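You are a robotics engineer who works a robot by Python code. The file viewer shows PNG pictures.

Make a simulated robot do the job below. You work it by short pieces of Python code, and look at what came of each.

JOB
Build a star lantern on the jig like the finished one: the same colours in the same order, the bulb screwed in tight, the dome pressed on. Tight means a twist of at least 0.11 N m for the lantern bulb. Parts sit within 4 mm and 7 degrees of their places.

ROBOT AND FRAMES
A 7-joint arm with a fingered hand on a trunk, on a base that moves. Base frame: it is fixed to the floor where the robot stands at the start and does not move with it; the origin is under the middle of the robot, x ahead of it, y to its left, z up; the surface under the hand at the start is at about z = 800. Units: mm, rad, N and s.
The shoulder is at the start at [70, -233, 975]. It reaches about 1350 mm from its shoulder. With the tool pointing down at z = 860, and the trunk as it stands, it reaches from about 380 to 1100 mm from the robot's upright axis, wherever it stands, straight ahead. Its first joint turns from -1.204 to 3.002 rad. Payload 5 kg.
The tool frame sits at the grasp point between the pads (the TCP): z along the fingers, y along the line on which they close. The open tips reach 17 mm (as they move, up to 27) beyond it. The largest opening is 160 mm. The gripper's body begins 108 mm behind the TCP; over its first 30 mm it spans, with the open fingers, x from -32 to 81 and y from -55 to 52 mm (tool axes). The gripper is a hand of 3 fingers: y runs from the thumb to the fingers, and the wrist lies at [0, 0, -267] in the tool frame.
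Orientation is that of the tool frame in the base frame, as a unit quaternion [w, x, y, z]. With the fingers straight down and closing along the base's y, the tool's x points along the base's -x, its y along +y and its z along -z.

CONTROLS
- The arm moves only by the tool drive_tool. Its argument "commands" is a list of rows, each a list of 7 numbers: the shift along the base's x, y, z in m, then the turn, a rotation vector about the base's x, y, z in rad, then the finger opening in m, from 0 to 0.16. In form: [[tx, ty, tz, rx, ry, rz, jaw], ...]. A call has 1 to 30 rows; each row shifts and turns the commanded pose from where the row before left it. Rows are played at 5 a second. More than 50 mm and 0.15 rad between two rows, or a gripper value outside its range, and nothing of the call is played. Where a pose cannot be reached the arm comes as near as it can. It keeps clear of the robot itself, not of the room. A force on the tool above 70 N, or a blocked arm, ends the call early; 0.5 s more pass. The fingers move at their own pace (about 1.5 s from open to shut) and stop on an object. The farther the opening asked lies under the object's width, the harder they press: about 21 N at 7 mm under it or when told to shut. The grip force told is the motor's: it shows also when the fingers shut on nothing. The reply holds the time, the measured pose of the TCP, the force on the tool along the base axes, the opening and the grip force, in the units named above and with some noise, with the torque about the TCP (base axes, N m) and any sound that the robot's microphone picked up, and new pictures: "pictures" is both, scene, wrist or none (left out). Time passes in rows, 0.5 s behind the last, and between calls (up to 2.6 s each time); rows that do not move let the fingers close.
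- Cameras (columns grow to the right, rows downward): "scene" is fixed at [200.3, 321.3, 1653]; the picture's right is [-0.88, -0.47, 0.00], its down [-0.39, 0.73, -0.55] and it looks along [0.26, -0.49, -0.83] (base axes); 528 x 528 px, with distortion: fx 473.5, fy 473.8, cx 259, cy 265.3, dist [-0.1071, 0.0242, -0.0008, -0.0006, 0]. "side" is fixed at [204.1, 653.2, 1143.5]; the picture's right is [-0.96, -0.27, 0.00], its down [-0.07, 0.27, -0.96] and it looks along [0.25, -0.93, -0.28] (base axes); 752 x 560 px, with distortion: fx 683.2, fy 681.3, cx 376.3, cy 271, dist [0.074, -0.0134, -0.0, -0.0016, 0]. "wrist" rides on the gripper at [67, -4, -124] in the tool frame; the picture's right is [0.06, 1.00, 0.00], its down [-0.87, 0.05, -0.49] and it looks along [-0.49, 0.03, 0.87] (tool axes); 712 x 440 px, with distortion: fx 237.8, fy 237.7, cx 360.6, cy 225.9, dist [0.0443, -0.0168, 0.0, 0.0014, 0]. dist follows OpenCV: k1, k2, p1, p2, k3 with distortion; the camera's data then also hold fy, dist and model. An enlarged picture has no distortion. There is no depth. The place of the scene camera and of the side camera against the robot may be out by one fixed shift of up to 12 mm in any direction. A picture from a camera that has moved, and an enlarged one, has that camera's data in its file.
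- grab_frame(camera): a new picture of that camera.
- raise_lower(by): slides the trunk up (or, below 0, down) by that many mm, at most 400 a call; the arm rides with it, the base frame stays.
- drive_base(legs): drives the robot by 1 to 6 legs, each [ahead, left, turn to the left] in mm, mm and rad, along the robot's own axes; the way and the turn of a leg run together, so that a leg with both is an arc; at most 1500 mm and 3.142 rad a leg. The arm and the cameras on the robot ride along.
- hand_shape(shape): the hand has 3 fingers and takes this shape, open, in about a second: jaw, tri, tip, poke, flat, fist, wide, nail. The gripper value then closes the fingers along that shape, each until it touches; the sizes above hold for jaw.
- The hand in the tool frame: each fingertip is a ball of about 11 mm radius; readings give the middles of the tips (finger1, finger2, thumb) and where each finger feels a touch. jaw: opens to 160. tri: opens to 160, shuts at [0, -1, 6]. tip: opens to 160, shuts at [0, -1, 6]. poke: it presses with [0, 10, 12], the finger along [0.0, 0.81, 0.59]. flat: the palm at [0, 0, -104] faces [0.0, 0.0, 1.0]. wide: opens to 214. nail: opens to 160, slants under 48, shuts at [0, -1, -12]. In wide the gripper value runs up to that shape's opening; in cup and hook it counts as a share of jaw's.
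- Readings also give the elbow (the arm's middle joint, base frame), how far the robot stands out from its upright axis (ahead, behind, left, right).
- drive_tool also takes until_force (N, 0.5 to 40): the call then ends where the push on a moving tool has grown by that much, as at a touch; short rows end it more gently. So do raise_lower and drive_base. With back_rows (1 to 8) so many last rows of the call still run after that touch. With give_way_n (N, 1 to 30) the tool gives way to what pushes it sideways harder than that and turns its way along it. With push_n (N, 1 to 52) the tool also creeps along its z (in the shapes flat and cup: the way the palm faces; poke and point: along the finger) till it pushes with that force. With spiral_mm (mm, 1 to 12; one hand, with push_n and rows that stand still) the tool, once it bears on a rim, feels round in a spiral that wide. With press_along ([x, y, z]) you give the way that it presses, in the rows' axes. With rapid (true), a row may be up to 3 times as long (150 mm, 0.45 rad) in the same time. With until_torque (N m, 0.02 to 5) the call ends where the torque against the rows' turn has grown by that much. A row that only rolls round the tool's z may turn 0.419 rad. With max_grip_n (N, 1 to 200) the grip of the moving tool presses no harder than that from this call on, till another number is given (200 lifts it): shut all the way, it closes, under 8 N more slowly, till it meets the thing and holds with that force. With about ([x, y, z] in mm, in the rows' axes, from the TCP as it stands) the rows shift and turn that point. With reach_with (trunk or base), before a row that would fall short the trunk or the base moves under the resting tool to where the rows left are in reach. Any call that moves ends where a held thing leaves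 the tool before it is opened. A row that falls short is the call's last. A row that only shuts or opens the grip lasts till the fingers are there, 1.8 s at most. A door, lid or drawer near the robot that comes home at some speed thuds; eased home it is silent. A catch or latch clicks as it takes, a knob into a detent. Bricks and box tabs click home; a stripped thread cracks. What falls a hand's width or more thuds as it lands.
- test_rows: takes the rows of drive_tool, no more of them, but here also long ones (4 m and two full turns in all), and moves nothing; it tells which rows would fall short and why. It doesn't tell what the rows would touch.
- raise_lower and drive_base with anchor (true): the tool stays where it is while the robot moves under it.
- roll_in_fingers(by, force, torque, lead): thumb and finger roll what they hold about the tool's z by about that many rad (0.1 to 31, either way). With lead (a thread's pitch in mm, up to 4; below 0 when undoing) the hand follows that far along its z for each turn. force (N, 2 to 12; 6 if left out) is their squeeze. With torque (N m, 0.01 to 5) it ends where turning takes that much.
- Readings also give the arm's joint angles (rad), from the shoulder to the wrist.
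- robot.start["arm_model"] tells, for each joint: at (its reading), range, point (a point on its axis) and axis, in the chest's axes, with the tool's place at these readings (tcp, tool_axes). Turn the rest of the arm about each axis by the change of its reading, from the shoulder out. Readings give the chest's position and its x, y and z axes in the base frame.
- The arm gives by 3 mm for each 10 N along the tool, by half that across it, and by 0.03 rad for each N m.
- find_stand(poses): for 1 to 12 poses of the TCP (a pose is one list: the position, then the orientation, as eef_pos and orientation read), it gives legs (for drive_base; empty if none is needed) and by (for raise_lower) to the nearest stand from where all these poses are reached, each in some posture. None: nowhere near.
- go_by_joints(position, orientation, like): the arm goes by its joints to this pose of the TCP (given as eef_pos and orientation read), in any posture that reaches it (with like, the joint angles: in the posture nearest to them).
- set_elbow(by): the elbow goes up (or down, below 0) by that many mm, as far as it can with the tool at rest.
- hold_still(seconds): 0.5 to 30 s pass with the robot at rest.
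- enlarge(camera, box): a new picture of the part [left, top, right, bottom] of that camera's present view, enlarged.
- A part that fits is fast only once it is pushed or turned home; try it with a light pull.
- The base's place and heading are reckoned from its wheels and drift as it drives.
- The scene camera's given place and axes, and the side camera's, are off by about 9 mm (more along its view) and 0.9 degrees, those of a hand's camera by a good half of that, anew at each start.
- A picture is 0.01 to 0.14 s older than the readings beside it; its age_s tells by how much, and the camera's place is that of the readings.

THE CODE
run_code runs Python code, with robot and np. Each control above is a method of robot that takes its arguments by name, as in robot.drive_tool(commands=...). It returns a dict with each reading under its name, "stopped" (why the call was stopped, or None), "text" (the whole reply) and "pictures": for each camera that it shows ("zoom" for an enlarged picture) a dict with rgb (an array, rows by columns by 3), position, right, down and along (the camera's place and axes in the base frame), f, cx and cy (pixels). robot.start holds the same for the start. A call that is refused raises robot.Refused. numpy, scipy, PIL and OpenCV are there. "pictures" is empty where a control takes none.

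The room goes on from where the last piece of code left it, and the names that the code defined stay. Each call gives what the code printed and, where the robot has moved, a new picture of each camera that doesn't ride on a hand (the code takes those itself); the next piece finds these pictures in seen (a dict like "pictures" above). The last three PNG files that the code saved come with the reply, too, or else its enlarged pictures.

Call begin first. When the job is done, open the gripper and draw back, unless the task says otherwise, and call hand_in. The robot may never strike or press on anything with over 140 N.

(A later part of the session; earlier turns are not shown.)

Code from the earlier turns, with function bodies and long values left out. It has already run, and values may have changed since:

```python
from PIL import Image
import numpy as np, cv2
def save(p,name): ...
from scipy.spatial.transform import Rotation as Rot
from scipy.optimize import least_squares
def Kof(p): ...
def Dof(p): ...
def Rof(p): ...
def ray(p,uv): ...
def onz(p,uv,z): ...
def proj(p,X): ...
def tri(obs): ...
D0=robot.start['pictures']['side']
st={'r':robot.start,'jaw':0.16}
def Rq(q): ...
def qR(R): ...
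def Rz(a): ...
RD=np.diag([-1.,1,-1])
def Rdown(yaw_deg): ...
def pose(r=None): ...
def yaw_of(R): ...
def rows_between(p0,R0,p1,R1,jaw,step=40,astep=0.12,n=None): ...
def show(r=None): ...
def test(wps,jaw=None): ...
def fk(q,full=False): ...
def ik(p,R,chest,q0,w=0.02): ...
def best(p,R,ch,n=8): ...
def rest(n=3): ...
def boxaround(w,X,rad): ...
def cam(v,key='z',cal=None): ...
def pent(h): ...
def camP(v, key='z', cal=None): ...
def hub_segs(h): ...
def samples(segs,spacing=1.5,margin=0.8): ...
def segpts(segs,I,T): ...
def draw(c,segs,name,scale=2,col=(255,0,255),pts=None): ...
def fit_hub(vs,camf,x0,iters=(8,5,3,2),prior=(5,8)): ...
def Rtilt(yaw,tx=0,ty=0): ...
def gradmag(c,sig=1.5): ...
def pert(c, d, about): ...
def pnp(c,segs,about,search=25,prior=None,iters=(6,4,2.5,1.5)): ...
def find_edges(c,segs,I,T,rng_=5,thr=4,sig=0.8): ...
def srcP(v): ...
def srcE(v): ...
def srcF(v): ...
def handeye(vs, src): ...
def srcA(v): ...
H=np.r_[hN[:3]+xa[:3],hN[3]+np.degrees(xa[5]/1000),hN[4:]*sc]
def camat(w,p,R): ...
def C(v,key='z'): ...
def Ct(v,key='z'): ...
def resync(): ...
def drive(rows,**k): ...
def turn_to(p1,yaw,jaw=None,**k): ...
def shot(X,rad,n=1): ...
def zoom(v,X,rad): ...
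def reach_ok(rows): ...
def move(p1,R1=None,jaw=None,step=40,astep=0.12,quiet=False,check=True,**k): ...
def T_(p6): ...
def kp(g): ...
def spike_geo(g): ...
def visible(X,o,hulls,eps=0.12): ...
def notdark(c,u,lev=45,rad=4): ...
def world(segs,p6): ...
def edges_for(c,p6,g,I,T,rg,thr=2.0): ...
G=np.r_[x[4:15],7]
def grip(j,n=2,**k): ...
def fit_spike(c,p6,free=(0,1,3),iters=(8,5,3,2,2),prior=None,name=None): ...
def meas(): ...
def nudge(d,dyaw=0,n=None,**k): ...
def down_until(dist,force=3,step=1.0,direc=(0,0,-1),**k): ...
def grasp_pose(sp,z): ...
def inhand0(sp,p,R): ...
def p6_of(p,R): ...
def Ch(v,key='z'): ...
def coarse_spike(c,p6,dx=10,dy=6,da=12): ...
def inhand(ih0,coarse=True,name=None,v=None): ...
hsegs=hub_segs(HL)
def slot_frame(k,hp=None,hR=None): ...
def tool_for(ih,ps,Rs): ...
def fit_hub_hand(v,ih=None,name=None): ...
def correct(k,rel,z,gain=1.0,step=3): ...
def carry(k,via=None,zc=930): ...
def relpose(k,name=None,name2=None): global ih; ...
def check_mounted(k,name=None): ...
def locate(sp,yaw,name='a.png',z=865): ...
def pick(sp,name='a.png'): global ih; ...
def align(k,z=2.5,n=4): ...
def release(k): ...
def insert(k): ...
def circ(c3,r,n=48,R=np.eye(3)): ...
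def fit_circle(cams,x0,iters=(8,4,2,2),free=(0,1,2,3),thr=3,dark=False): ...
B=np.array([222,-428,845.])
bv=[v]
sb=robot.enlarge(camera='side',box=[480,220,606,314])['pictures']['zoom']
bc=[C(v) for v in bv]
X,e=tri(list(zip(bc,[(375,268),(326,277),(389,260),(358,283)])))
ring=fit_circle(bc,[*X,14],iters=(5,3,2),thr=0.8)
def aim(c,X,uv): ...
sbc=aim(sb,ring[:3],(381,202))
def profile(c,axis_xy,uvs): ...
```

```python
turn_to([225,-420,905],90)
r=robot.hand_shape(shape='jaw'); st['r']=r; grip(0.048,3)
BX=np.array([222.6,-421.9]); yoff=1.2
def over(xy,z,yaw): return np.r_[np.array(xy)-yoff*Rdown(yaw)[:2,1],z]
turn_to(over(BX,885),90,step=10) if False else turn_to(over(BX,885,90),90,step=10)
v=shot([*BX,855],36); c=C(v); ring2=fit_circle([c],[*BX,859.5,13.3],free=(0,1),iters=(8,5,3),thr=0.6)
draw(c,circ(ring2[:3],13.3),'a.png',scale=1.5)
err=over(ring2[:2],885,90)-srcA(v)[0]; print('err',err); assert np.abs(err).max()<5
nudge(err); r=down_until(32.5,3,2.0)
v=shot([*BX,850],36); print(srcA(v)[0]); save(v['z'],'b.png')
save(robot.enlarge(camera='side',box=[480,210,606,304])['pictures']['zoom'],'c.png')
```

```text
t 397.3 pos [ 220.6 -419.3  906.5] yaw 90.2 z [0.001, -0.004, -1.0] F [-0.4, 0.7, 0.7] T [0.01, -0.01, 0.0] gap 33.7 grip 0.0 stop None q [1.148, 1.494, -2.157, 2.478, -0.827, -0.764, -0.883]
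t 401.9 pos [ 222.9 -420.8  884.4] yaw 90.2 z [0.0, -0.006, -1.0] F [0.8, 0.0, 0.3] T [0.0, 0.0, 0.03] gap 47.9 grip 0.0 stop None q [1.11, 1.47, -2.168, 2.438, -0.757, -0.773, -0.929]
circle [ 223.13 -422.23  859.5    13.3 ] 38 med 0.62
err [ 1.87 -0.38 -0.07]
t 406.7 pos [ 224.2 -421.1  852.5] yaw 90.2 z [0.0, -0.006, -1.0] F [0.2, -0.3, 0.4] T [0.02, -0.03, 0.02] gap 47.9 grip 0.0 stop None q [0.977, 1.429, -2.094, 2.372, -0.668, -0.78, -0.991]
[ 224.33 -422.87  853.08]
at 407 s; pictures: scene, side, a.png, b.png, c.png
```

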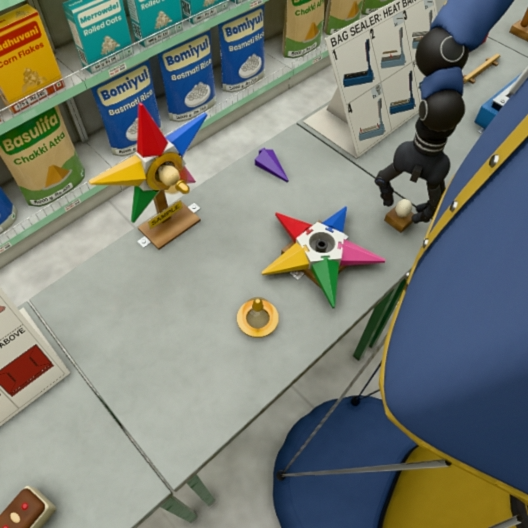

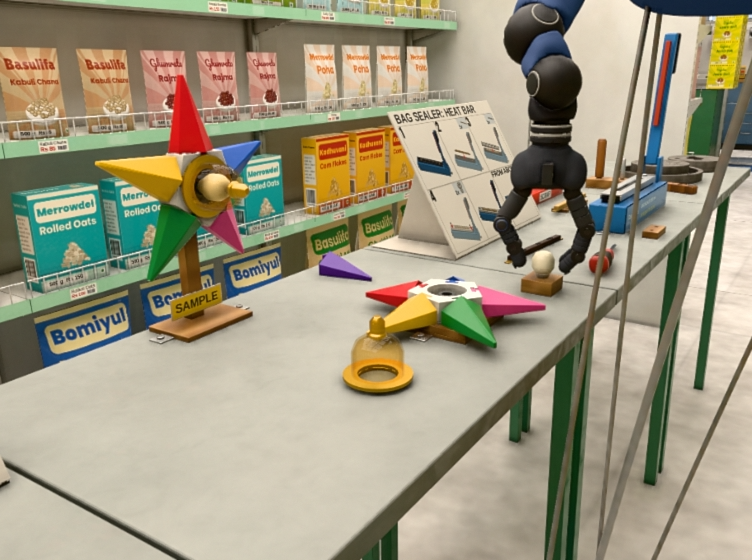

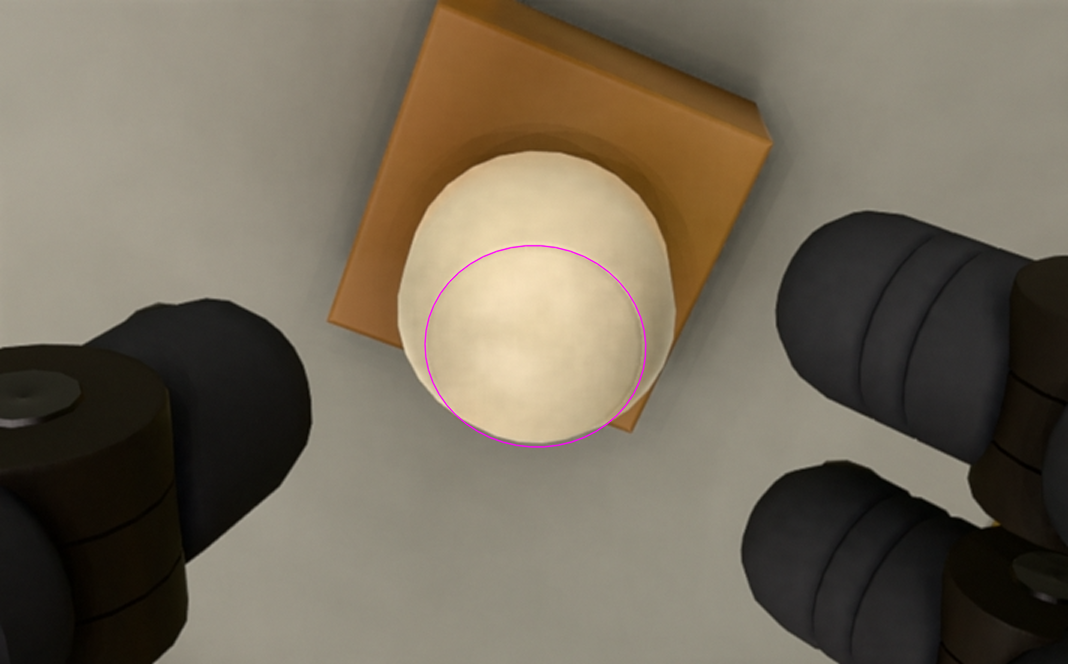

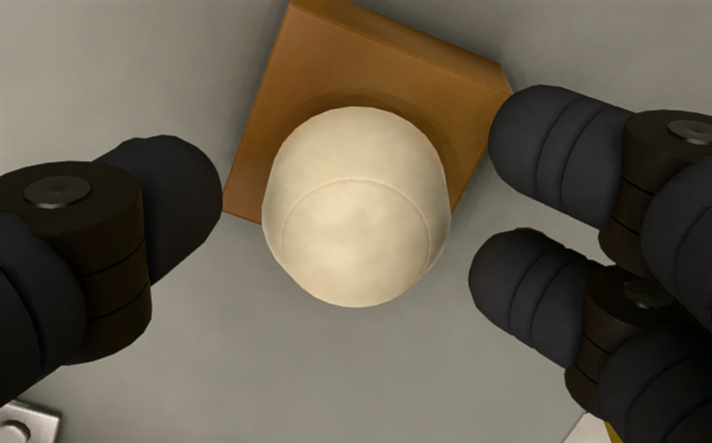

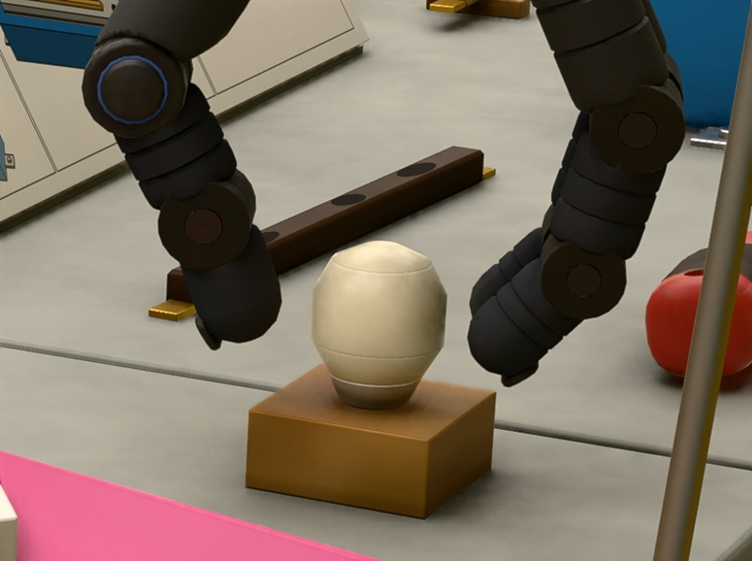

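```python
nudge([0,0,-1.7]); grip(0.038,2); r=grip(0.0,6,max_grip_n=8); print(r['text'])
pg=meas()[0]; print(pg)
r=down_until(12,5,1.0,direc=(0,0,1))
save(robot.enlarge(camera='side',box=[480,200,606,294])['pictures']['zoom'],'a.png')
if not r['stopped']:
    r=down_until(28,5,2.0,direc=(0,0,1))
    sb2=robot.enlarge(camera='side',box=[480,200,606,294])['pictures']['zoom']; save(sb2,'b.png')
    v=shot(st['cp']+[0,0,-8],36); save(v['z'],'c.png'); print(srcA(v)[0])
```

```text
t: 410.2
eef_pos: [223.8, -420.8, 850.2]
orientation: [0.001, 0.708, -0.706, 0.002]
force: [0.7, -0.4, -0.6]
mean force: [0.03, 0.07, 0.0]
torque: [-0.01, -0.03, -0.01]
finger_gap: 27.0
grip_force: 8.8
shape: jaw
fingertips: [[15.3, 23.9, 5.4], [-14.7, 24.0, 6.2], [-0.5, -23.7, 5.4]]
touch: [[9.9, 16.9, 5.1], [-10.2, 16.5, 6.5], [-0.9, -14.7, 5.1]]
joint angles: [0.974, 1.426, -2.094, 2.368, -0.66, -0.782, -0.997]
elbow: [153.5, -783.8, 1457.1]
joints allow a turn about the tool's z of: [4.014, -1.92]
trunk travel left (down, up): [-922.0, 18.0]
robot x, y, heading: [0.2, 3.3, -0.002]
stands out: [335.0, 280.0, 280.0, 881.0]
chest position: [2.2, -8.3, 1533.7]
chest axes: [[1.0, 0.0, -0.0016], [0.0, 1.0, 0.0057], [0.0016, -0.0057, 1.0]]
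[ 223.88 -421.63  851.03]
t 413.6 pos [ 224.6 -421.3  864. ] yaw 90.2 z [0.001, -0.004, -1.0] F [0.2, 0.2, -0.4] T [-0.01, 0.03, -0.02] gap 27.0 grip 8.4 stop None q [0.986, 1.44, -2.08, 2.393, -0.7, -0.78, -0.97]
t 416.7 pos [ 223.6 -420.6  891.9] yaw 90.2 z [0.001, -0.004, -1.0] F [-0.2, -0.5, 0.3] T [0.0, 0.02, 0.03] gap 27.0 grip 7.9 stop None q [1.011, 1.478, -2.051, 2.443, -0.78, -0.771, -0.925]
[ 223.4  -420.9   892.24]
at 417 s; pictures: scene, side, a.png, b.png, c.png
```

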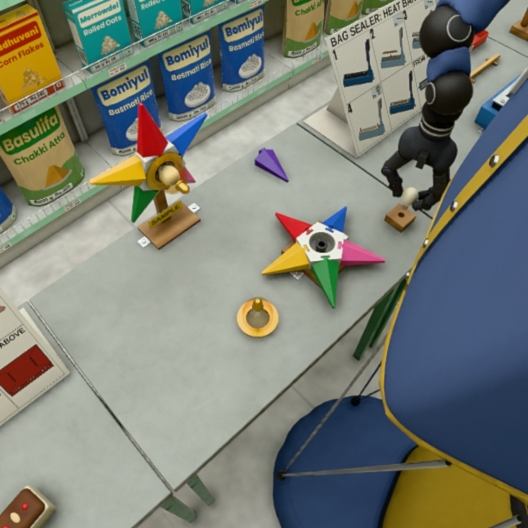

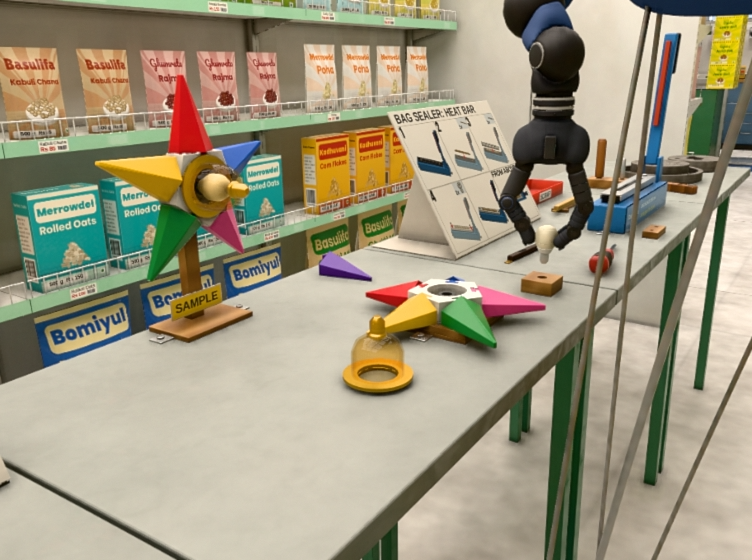

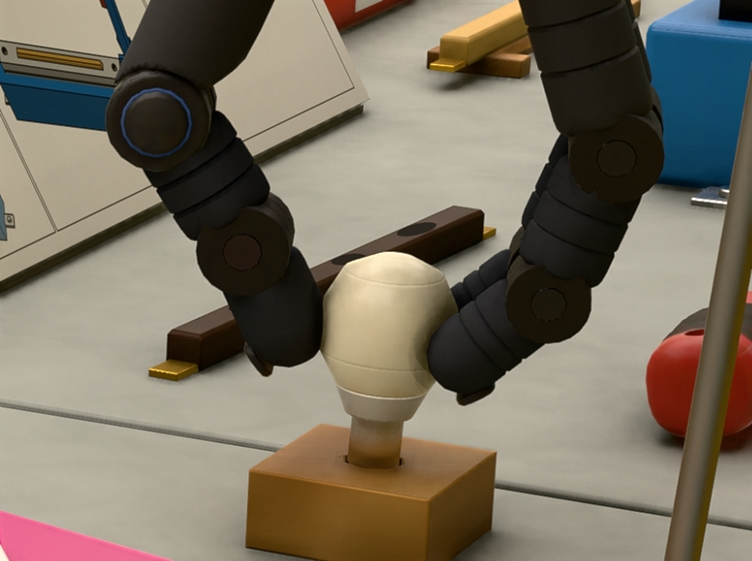

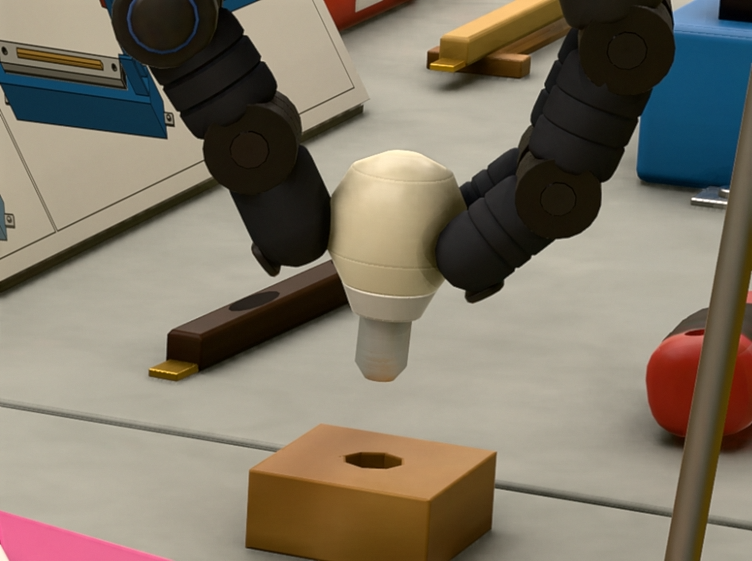

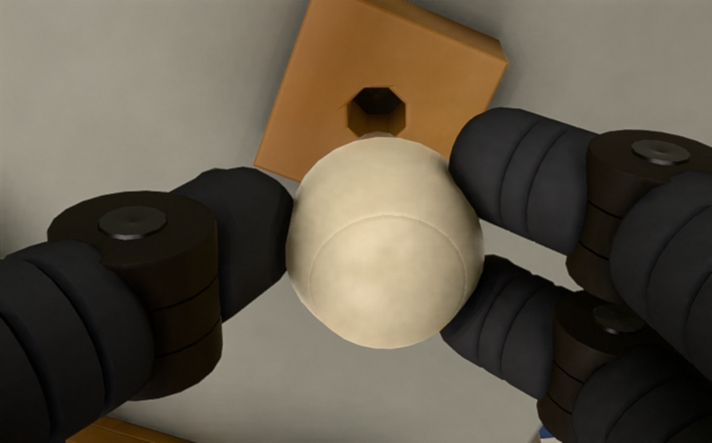

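```python
H[3]=-19.2
known=[[405.3,117.8,799.3,267.0,0,0],[586.6,73,799.2,-22.2,0,0],[528.2,0.7,799.3,244.5,0,0],[634.1,-343.4,799.5,171.9,0,0],[588.2,-445.1,799.5,155.8,0,0]]
tips=[T_(q)[0]+T_(q)[1]@[95,0,4] for q in known]+[H[:3],np.array([638.1,-285.9,1039.5]),np.array([222.6,-421.9,859.5])]
uvs=np.array([(353,403),(120,382),(313,355),(335,291),(371,279),(447,288),(260,141),(543.8,253.8)])
o=np.array(D0['position'])
d=least_squares(lambda d:np.r_[(proj(pert(D0,d,o),tips)-uvs).ravel(),d[:3]/20],np.zeros(6)).x;print(d,proj(pert(D0,d,o),tips)-uvs)
I2,T2=samples(spike_geo(G)[0],spacing=2.5,margin=2); hI2,hT2=samples(hsegs,2.5,2); Wh=world(hsegs,[*H[:4],0,0])
for rg in (3,2,1.5):
    c=pert(D0,d,o); E=[]
    for q in known:
        e,n,ok=edges_for(c,q,G,I2,T2,rg,thr=8); ok&=np.isin(I2%10,[0,1,2,3,4])&(I2<20); E.append((segpts(world(spike_geo(G)[0],q),I2,T2),e,n,ok))
    e,n,ok=find_edges(c,Wh,hI2,hT2,rg,thr=8); ok&=hI2%9<2; E.append((segpts(Wh,hI2,hT2),e,n,ok))
    s=least_squares(lambda d:np.concatenate([((proj(pert(D0,d,o),X)-e)*n).sum(1)[ok] for X,e,n,ok in E]+[3*(proj(pert(D0,d,o),tips[6:])-uvs[6:]).ravel(),d[:3]/10]),d,loss='soft_l1',f_scale=0.4); d=s.x
print(d,np.median(np.abs(s.fun)),len(s.fun)); SD=d
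def side(X,rad=None):
    c=proj(pert(D0,SD,o),X)[0]; hw=63 if rad is None else rad; hh=hw*560/752
    z=robot.enlarge(camera='side',box=[int(c[0]-hw),int(c[1]-hh),int(c[0]+hw),int(c[1]+hh)])['pictures']['zoom']
    return pert(z,SD,np.array(z['position']))
c=pert(sb2,SD,o)
print(profile(c,np.array([223,-421.]),[(395,150),(350,168),(452,172),(358,318),(411,322),(355,362),(407,366),(364,377),(396,380)]))
c=pert(sb,SD,o)
print(profile(c,np.array([222.6,-421.9]),[(381,181),(330,201),(432,203),(313,231),(446,233),(311,275),(444,278),(318,289),(439,291),(329,315),(423,319),(338,337),(411,340)]))
c=side(H[:3]+[0,0,15]); draw(c,np.concatenate([Wh,circ(H[:3]+[0,0,-6.15],12.5),circ(H[:3]+[0,0,-6.15],7.6)]),'a.png',scale=1.5)
```

```text
[-3.96 -2.31  9.73 14.92 -3.96 -0.78] [[ 0.7  -0.17]
 [-0.15 -0.78]
 [-0.38 -0.58]
 [ 0.38 -0.92]
 [ 0.47 -1.15]
 [ 0.5   2.02]
 [-1.96  1.37]
 [ 0.37  0.28]]
[-7.3  -0.88  5.95 11.62 -9.93 -0.15] 0.15023980488369745 652
[[  1.33 906.37]
 [ -9.86 901.05]
 [ 16.11 901.13]
 [ -5.58 860.42]
 [  8.1  860.06]
 [ -5.7  848.27]
 [  7.78 847.93]
 [ -3.14 844.26]
 [  5.17 843.91]]
[[ -0.28 865.33]
 [-13.15 859.13]
 [ 13.15 860.01]
 [-17.13 850.61]
 [ 17.23 851.99]
 [-17.02 838.36]
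 [ 17.47 839.56]
 [-14.99 834.57]
 [ 16.4  835.89]
 [-11.74 827.48]
 [ 12.74 827.87]
 [ -9.06 821.46]
 [  9.98 821.82]]
at 417 s; pictures: a.png
```

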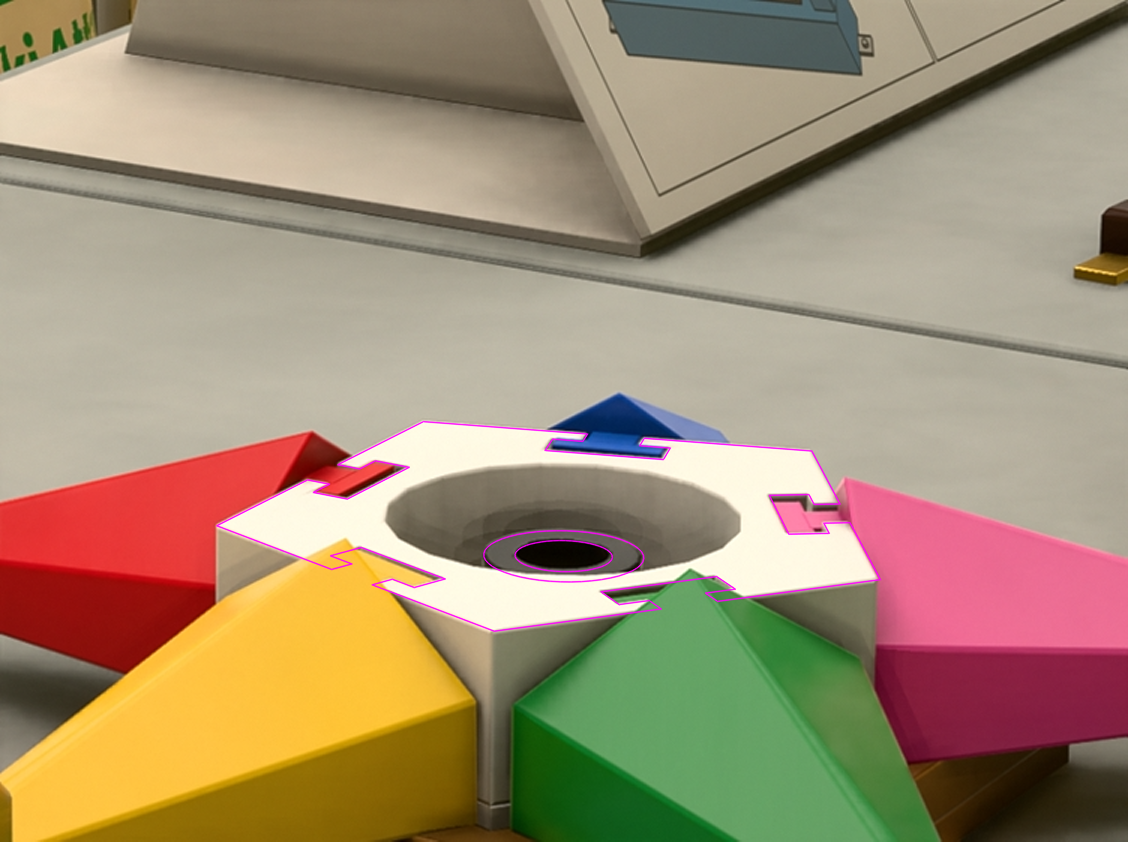

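```python
turn_to([240,-400,915],90,step=15); turn_to([346,-248,912],100,step=25)
bs=[]
for y in (100,145,190,235):
    turn_to([346,-248,912],y)
    v=shot(st['cp']+[0,0,-10],40); v['s']=side(np.array([346,-248,884.])); bs.append(v)
im=np.concatenate([v['s']['rgb'][:,150:600] for v in bs],1); Image.fromarray(im.astype(np.uint8)).save('a.png'); save(bs[-1]['z'],'b.png')
```

```text
t 418.3 pos [ 239.  -397.8  913.7] yaw 90.2 z [0.003, -0.003, -1.0] F [1.3, -0.5, 0.2] T [0.01, -0.01, -0.01] gap 27.0 grip 8.6 stop None q [1.052, 1.428, -2.011, 2.494, -0.929, -0.771, -0.752]
t 420.3 pos [ 341.7 -245.3  914.7] yaw 99.7 z [0.0, -0.0, -1.0] F [0.3, -0.2, -0.2] T [-0.03, 0.0, -0.03] gap 26.8 grip 7.9 stop None q [1.211, 0.897, -1.995, 2.449, -1.269, -0.684, -0.246]
!! off command by [-4.3  2.7  2.7]
t 420.7 pos [ 341.9 -245.4  914.5] yaw 99.8 z [0.0, -0.0, -1.0] F [0.8, 0.7, -0.4] T [0.01, 0.0, 0.01] gap 26.8 grip 8.0 stop None q [1.211, 0.897, -1.993, 2.447, -1.267, -0.684, -0.248]
!! off command by [-4.1  2.6  2.5]
t 422.8 pos [ 343.2 -246.8  912.9] yaw 144.8 z [-0.006, 0.002, -1.0] F [-0.6, 0.4, 0.1] T [-0.01, -0.01, 0.0] gap 26.8 grip 7.9 stop None q [1.216, 0.904, -2.007, 2.438, -1.244, -0.679, -1.059]
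t 424.9 pos [ 344.6 -247.9  912.4] yaw -169.9 z [-0.0, 0.002, -1.0] F [0.0, 0.1, -0.7] T [-0.03, -0.03, 0.04] gap 27.1 grip 7.8 stop None q [1.22, 0.901, -2.019, 2.433, -1.23, -0.689, -1.852]
t 427.0 pos [ 344.6 -247.   912.1] yaw -125.0 z [0.001, 0.003, -1.0] F [0.0, 1.0, -1.2] T [0.01, -0.03, 0.01] gap 27.0 grip 7.7 stop None q [1.229, 0.897, -2.023, 2.438, -1.236, -0.684, -2.628]
at 427 s; pictures: scene, side, a.png, b.png
```

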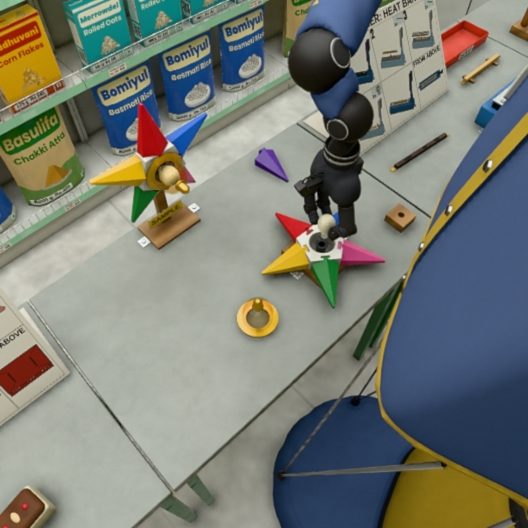

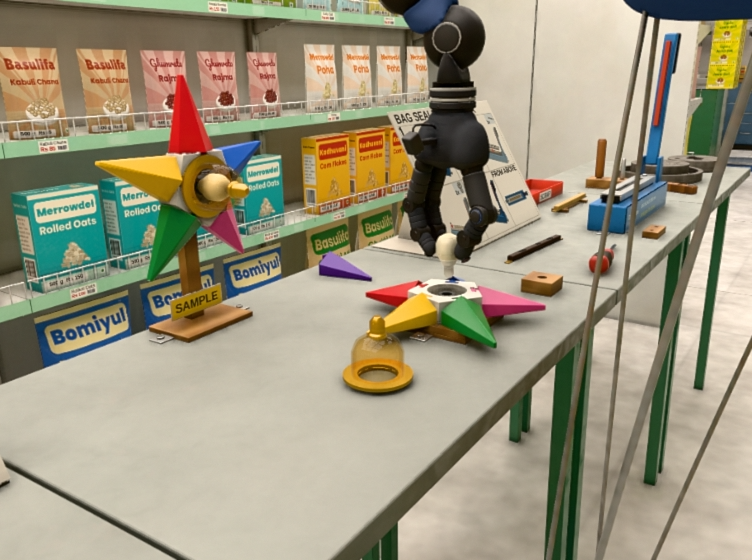

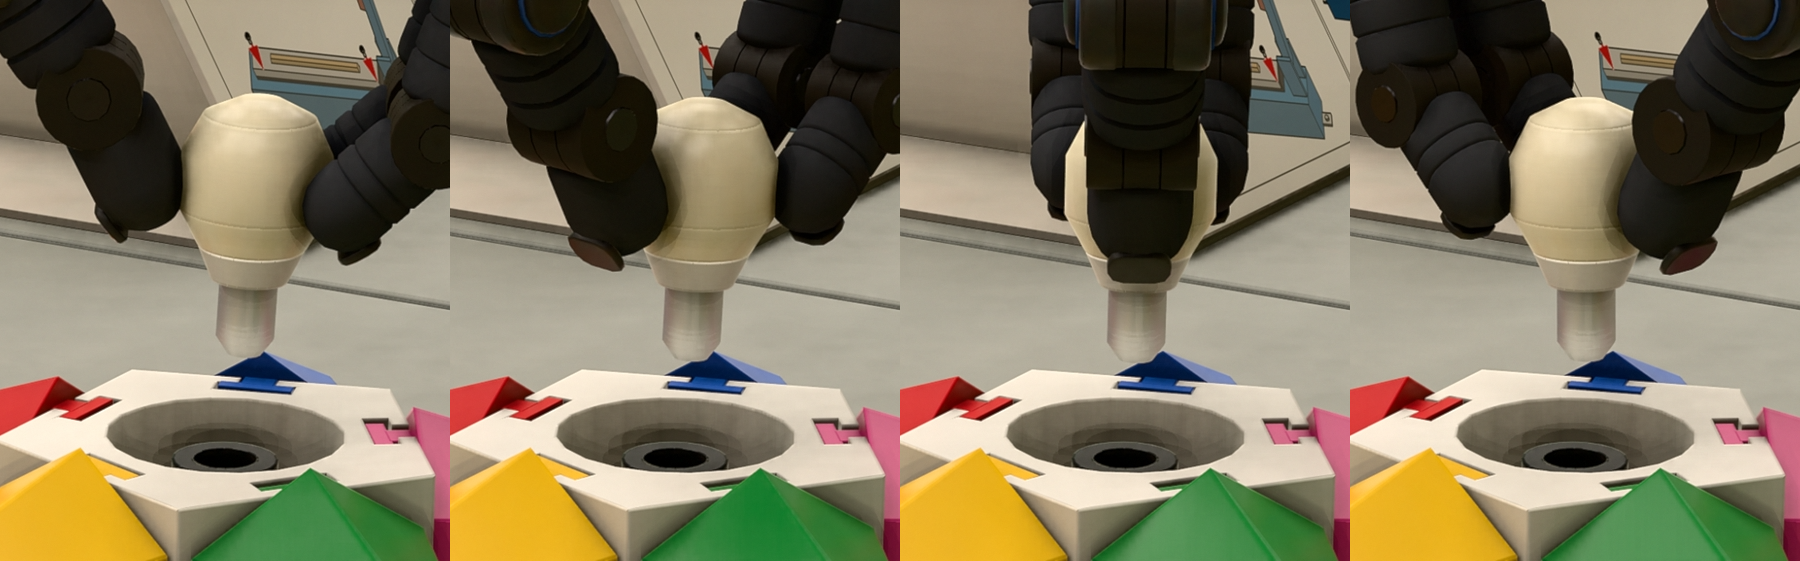

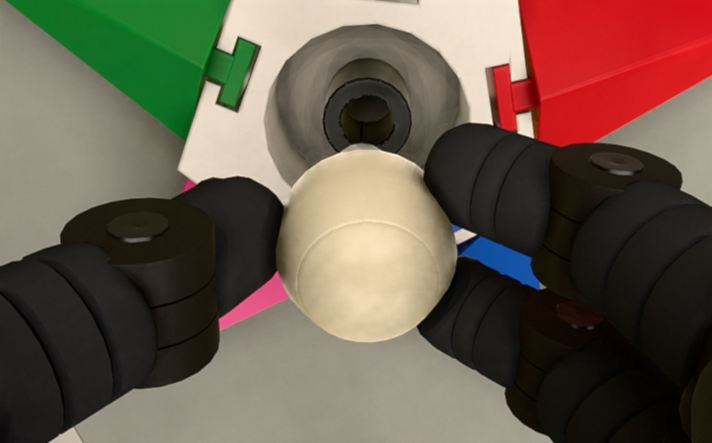

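```python
def sil_segs(prof,P0,A,o):
    segs=[]
    for (h0,r0),(h1,r1) in prof:
        w=o-(P0+A*h0); wz=w@A; u=w-wz*A; D=np.linalg.norm(u); u/=D; t=np.cross(A,u); sl=(r1-r0)/(h1-h0)
        cphi=(r0+sl*wz)/D
        for s in (1,-1):
            cc=np.clip(cphi,-0.999,0.999); e=cc*u+s*np.sqrt(1-cc*cc)*t
            segs.append((P0+A*h0+e*r0,P0+A*h1+e*r1))
    return np.array(segs)
BP=[((0.3,4.3),(3.7,6.6)),((4.5,6.85),(15,6.85)),((18.5,9.8),(24,12.1)),((25,12.5),(31.5,15.6)),((36,17.3),(48,17.3)),((48.5,17.1),(56,13.4))]
def bulb_axis(x,p,R):
    A=R@np.array([x[3]/57.3,x[4]/57.3,-1]); return p+R@x[:3],A/np.linalg.norm(A)
def fit_bulb(obs,x0,iters=(8,5,3,2),names=None):
    n=len(obs); x=np.r_[x0,np.zeros(3*n)]
    I=np.repeat(np.arange(12),8);T=np.tile(np.linspace(.1,.9,8),12)
    S=lambda x,i:sil_segs(BP,*bulb_axis(x,obs[i][1]+x[5+3*i:8+3*i],obs[i][2]),obs[i][0]['position'])
    for rg in iters:
        E=[]
        for i,(c,p,R) in enumerate(obs):
            e,nn,ok=find_edges(c,S(x,i),I,T,rg,thr=2.5)
            P0,A=bulb_axis(x,p,R); X=segpts(S(x,i),I,T); inn=X+(P0+np.outer((X-P0)@A,A)-X)*0.15
            ok&=notdark(c,proj(c,inn),lev=70,rad=1); E.append((e,nn,ok))
        s=least_squares(lambda x:np.concatenate([((proj(obs[i][0],segpts(S(x,i),I,T))-e)*nn).sum(1)[ok] for i,(e,nn,ok) in enumerate(E)]+[x[5:]/0.4]),x,loss='soft_l1',f_scale=0.7);x=s.x
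    print(x[:5],x[5:],np.median(np.abs(s.fun)))
    for i in range(n): draw(obs[i][0],S(x,i),'t.png',scale=1); obs[i]=obs[i]+(np.array(Image.open('t.png')),)
    Image.fromarray(np.concatenate([ob[3][:,150:600] for ob in obs],1)).save('a.png')
    return x[:5]
obs=[(v['s'],*srcA(v)) for v in bs]
xb=fit_bulb(obs,[0,0,48.3,0,2])
v=bs[-1]; P0,A=bulb_axis(xb,*srcA(v)); Rb=Rot.align_vectors([A],[[0,0,1]])[0].as_matrix()
draw(C(v),np.concatenate([circ(P0+A*h,r,R=Rb) for h,r in [(4,6.85),(36,17.3),(48,17.3),(56.5,13.2)]]+[circ(H[:3]+[0,0,-6.15],12.5)]),'b.png',scale=1.5)
```

```text
[-0.2   0.52 46.73 -0.52  2.55] [-0.2  -0.03 -0.02  0.02 -0.08  0.07  0.08  0.06  0.27 -0.35 -0.03 -0.44] 0.44151576554039995
at 427 s; pictures: t.png, a.png, b.png
```

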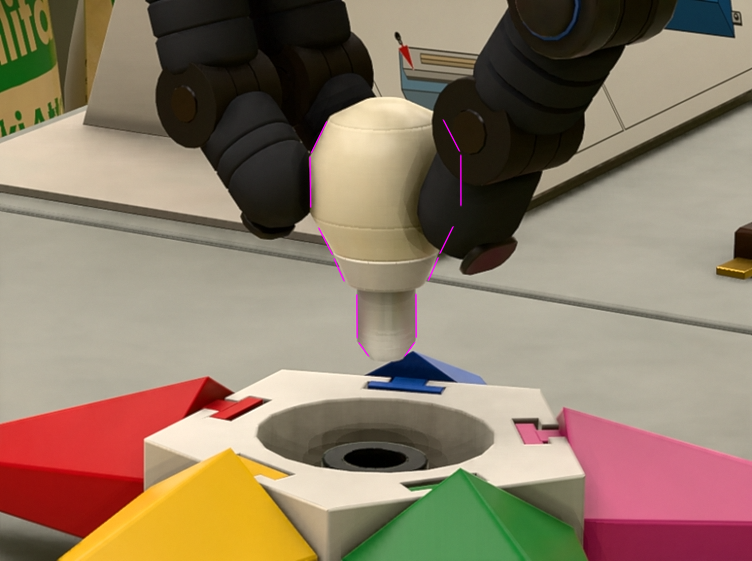

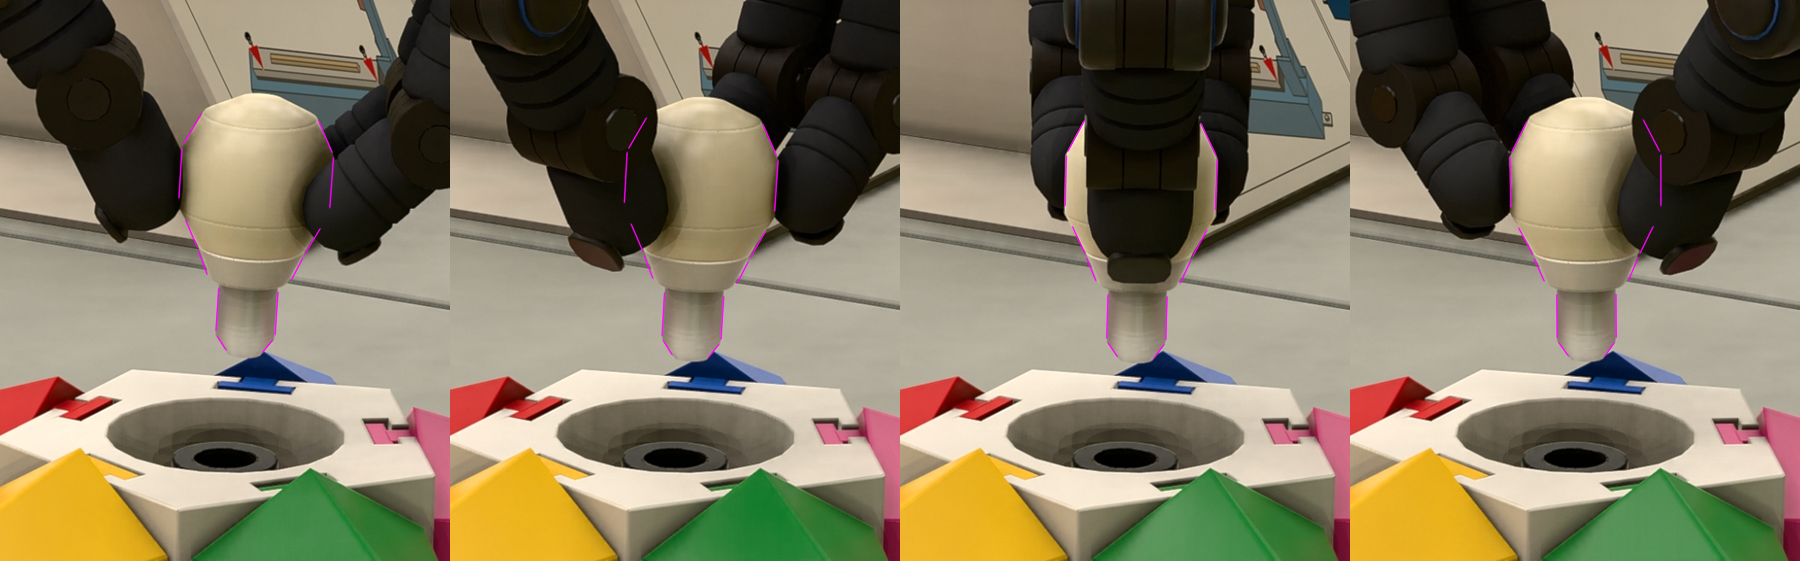

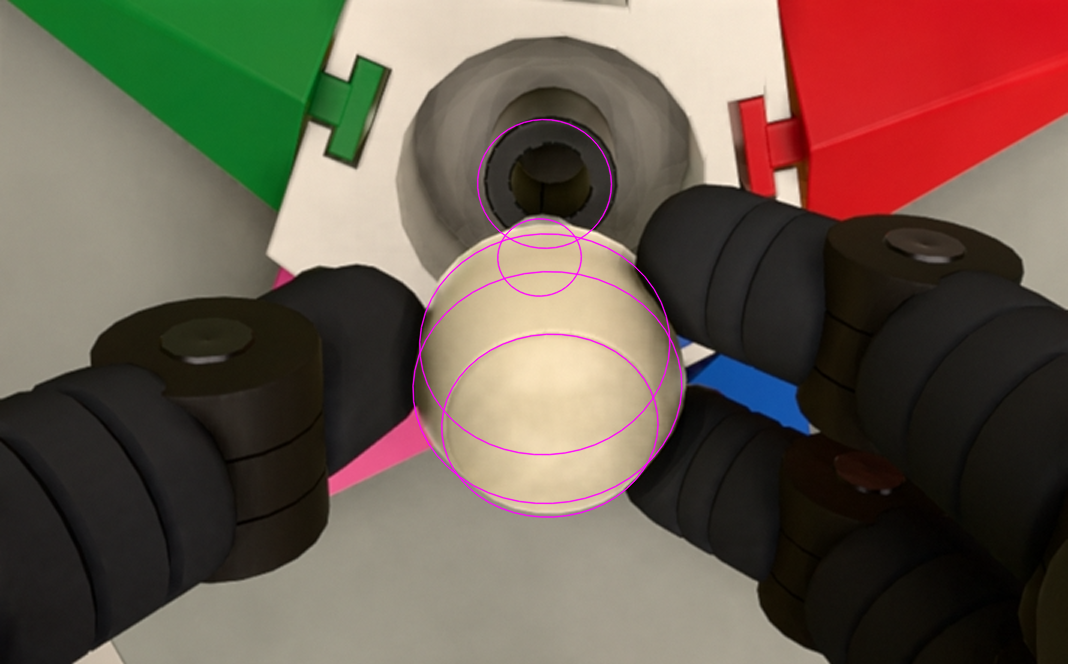

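```python
xb[2]=47.5
def bulb_tool(yaw,tipz,xy=None):
    R=Rdown(yaw); P0,A=bulb_axis(xb,np.zeros(3),R); R=Rot.align_vectors([[0,0,1]],[A])[0].as_matrix()@R
    return np.r_[H[:2] if xy is None else xy,tipz]-R@xb[:3],R
pt,Rt=bulb_tool(235,846); move(pt,Rt,step=8,astep=0.03)
def hub_offset(xt,name=None):
    # where the tool-frame point xt stands against the hub's axis, from the wrist picture
    v=shot(H[:3],58); c=Ch(v); p,R=srcA(v); Rh=R@RD
    q=p6_of(Rh.T@(H[:3]-p),Rh.T@Rz(np.radians(H[3]))); q0=q.copy()
    allsegs=np.concatenate([hsegs,circ([0,0,0],27.88,40)]); I,T=samples(allsegs,1.5,0.7)
    for rg in (8,4,2,2):
        W=world(allsegs,q); e,n,ok=find_edges(c,W,I,T,rg,thr=8); ok&=notdark(c,e)
        u=proj(c,segpts(W,I,T)); ub=proj(c,[RD@[0,2,3]])[0]; rb=c['f']*occ_r/140
        ok&=np.linalg.norm(u-ub,axis=1)>rb
        s=least_squares(lambda x:np.r_[((proj(c,segpts(world(allsegs,x),I,T))-e)*n).sum(1)[ok],(x-q0)*[.1,.1,1,2,10,10]],q,loss='soft_l1',f_scale=0.4);q=s.x
    if name: draw(c,world(allsegs,q),name,scale=1.5)
    off=Rh@(RD@np.array(xt)-q[:3]); print('offset (world axes)',off,'by readings',p+R@xt-H[:3],'n',ok.sum(),'med %.2f'%np.median(np.abs(s.fun)))
    return off
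occ_r=21
for i in range(3):
    off=hub_offset(xb[:3],'a.png')
    if np.abs(off[:2]).max()<0.4: break
    nudge(-np.r_[off[:2],0]*(1 if i==0 else 0.7))
s_=side(np.array([346,-248,870.])); draw(s_,[(H[:3]+[0,0,-10],H[:3]+[0,0,70])],'b.png',scale=1.5)
```

```text
t 428.5 pos [ 342.5 -242.8  894.2] yaw -124.8 z [0.034, -0.027, -0.999] F [0.2, -0.5, 0.3] T [0.01, -0.01, 0.01] gap 27.0 grip 8.3 stop None q [1.203, 0.846, -2.061, 2.416, -1.241, -0.768, -2.585]
offset (world axes) [-2.34  0.74  0.01] by readings [-1.14  1.65  0.5 ] n 156 med 0.11
offset (world axes) [ 0.08 -0.17 -0.44] by readings [ 0.69 -0.06  0.54] n 153 med 0.11
at 430 s; pictures: scene, side, a.png, b.png
```

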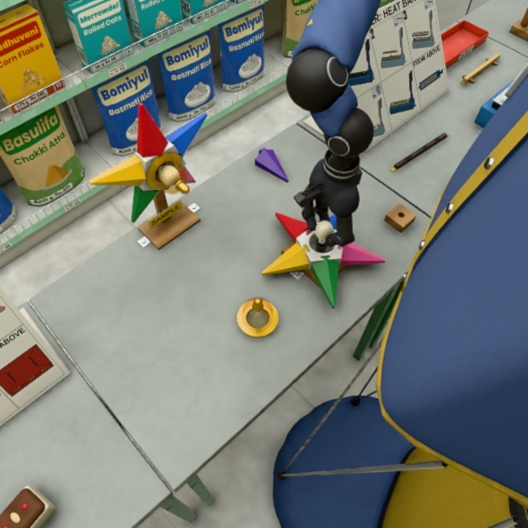

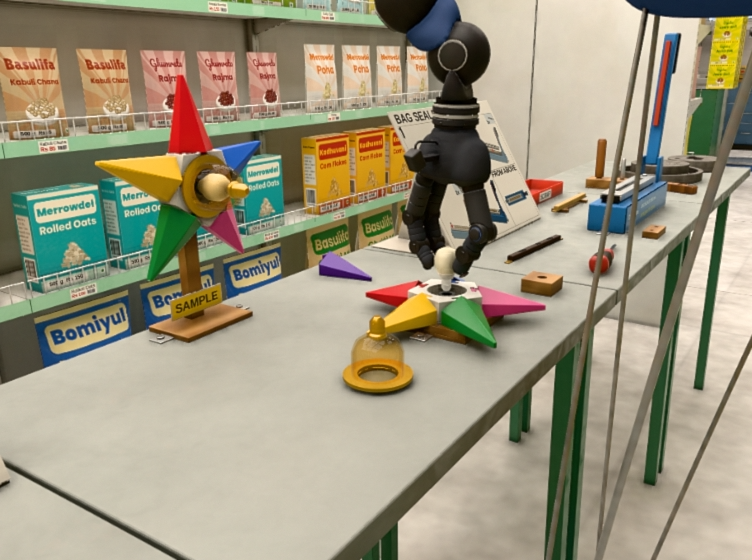

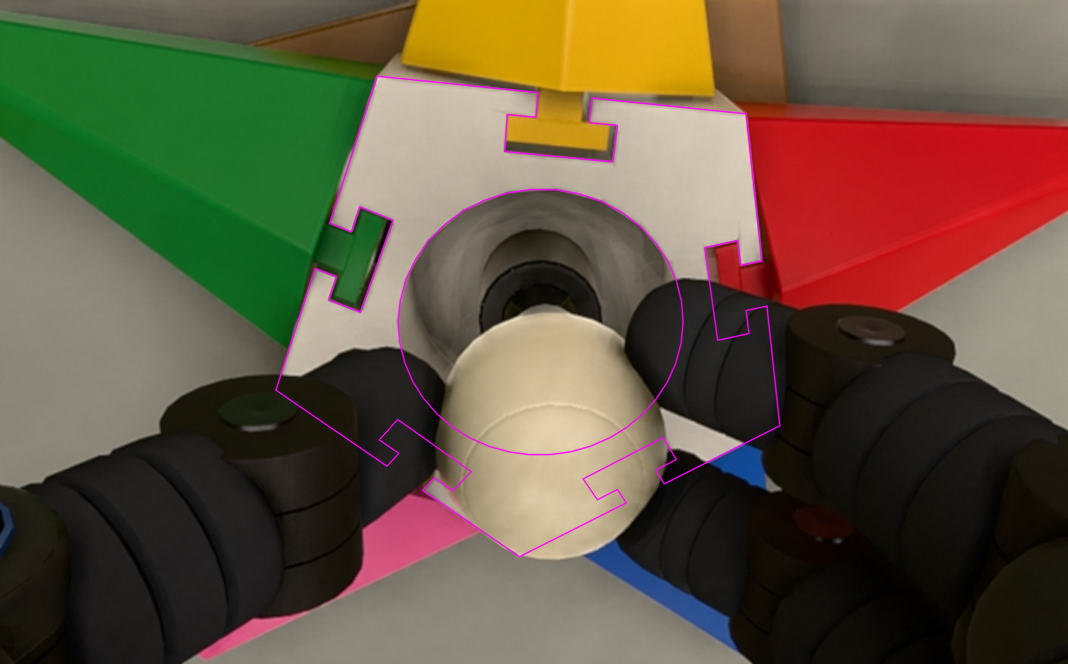

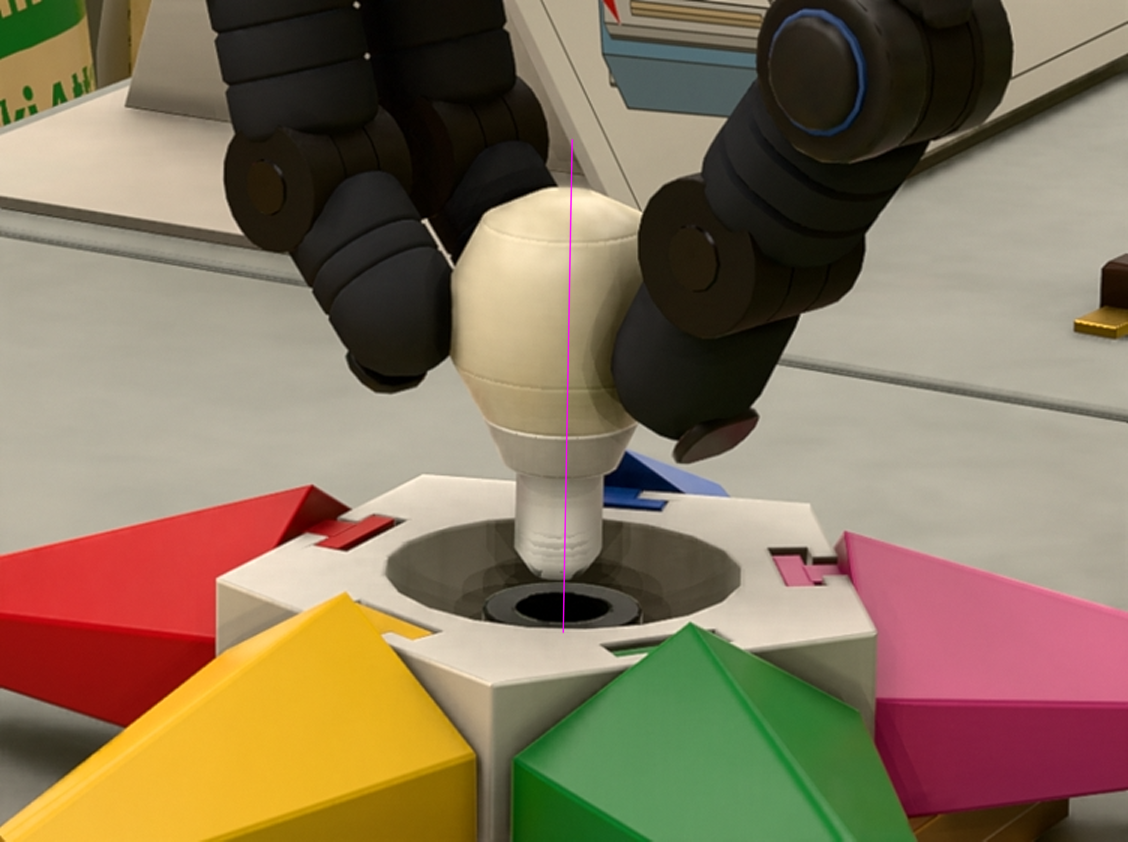

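```python
nudge([-0.8,-0.1,0])
r=down_until(24,3,0.8); print(r['text'])
off=hub_offset(xb[:3])
s_=side(np.array([346,-248,865.])); draw(s_,[(H[:3]+[0,0,-10],H[:3]+[0,0,70])],'b.png',scale=1.5)
```

```text
t 435.3 pos [ 345.  -245.9  878. ] yaw -125.0 z [0.036, -0.031, -0.999] F [-1.0, -0.2, 1.1] T [0.01, 0.0, 0.01] gap 26.5 grip 7.4 stop stopped in row 22: the force on the tool changed by as much as was asked; the commanded pose now lies on the row's line, as far along as the tool got q [1.176, 0.852, -2.056, 2.384, -1.213, -0.782, -2.63]
t: 435.3
eef_pos: [345.0, -245.9, 878.0]
orientation: [0.022, 0.887, 0.462, 0.009]
force: [-1.0, -0.2, 1.1]
torque: [0.01, 0.0, 0.01]
finger_gap: 26.5
grip_force: 7.4
shape: jaw
fingertips: [[15.1, 22.5, 6.1], [-15.3, 23.0, 5.7], [-0.3, -25.6, 5.0]]
touch: [[10.2, 15.6, 3.9], [-11.0, 15.8, 6.7], [-1.1, -14.7, 5.6]]
joint angles: [1.176, 0.852, -2.056, 2.384, -1.213, -0.782, -2.63]
elbow: [423.6, -634.2, 1366.0]
joints allow a turn about the tool's z of: [5.585, -0.349]
trunk travel left (down, up): [-923.0, 17.0]
robot x, y, heading: [0.2, 3.3, -0.002]
stands out: [528.0, 280.0, 280.0, 733.0]
chest position: [4.4, -7.0, 1532.1]
chest axes: [[1.0, 0.0, -0.0032], [0.0, 1.0, 0.0044], [0.0032, -0.0044, 1.0]]
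stopped in row 22: the force on the tool changed by as much as was asked; the commanded pose now lies on the row's line, as far along as the tool got
offset (world axes) [ -0.42  -0.16 -15.66] by readings [  0.16  -0.8  -15.26] n 167 med 0.12
at 436 s; pictures: scene, side, b.png
```

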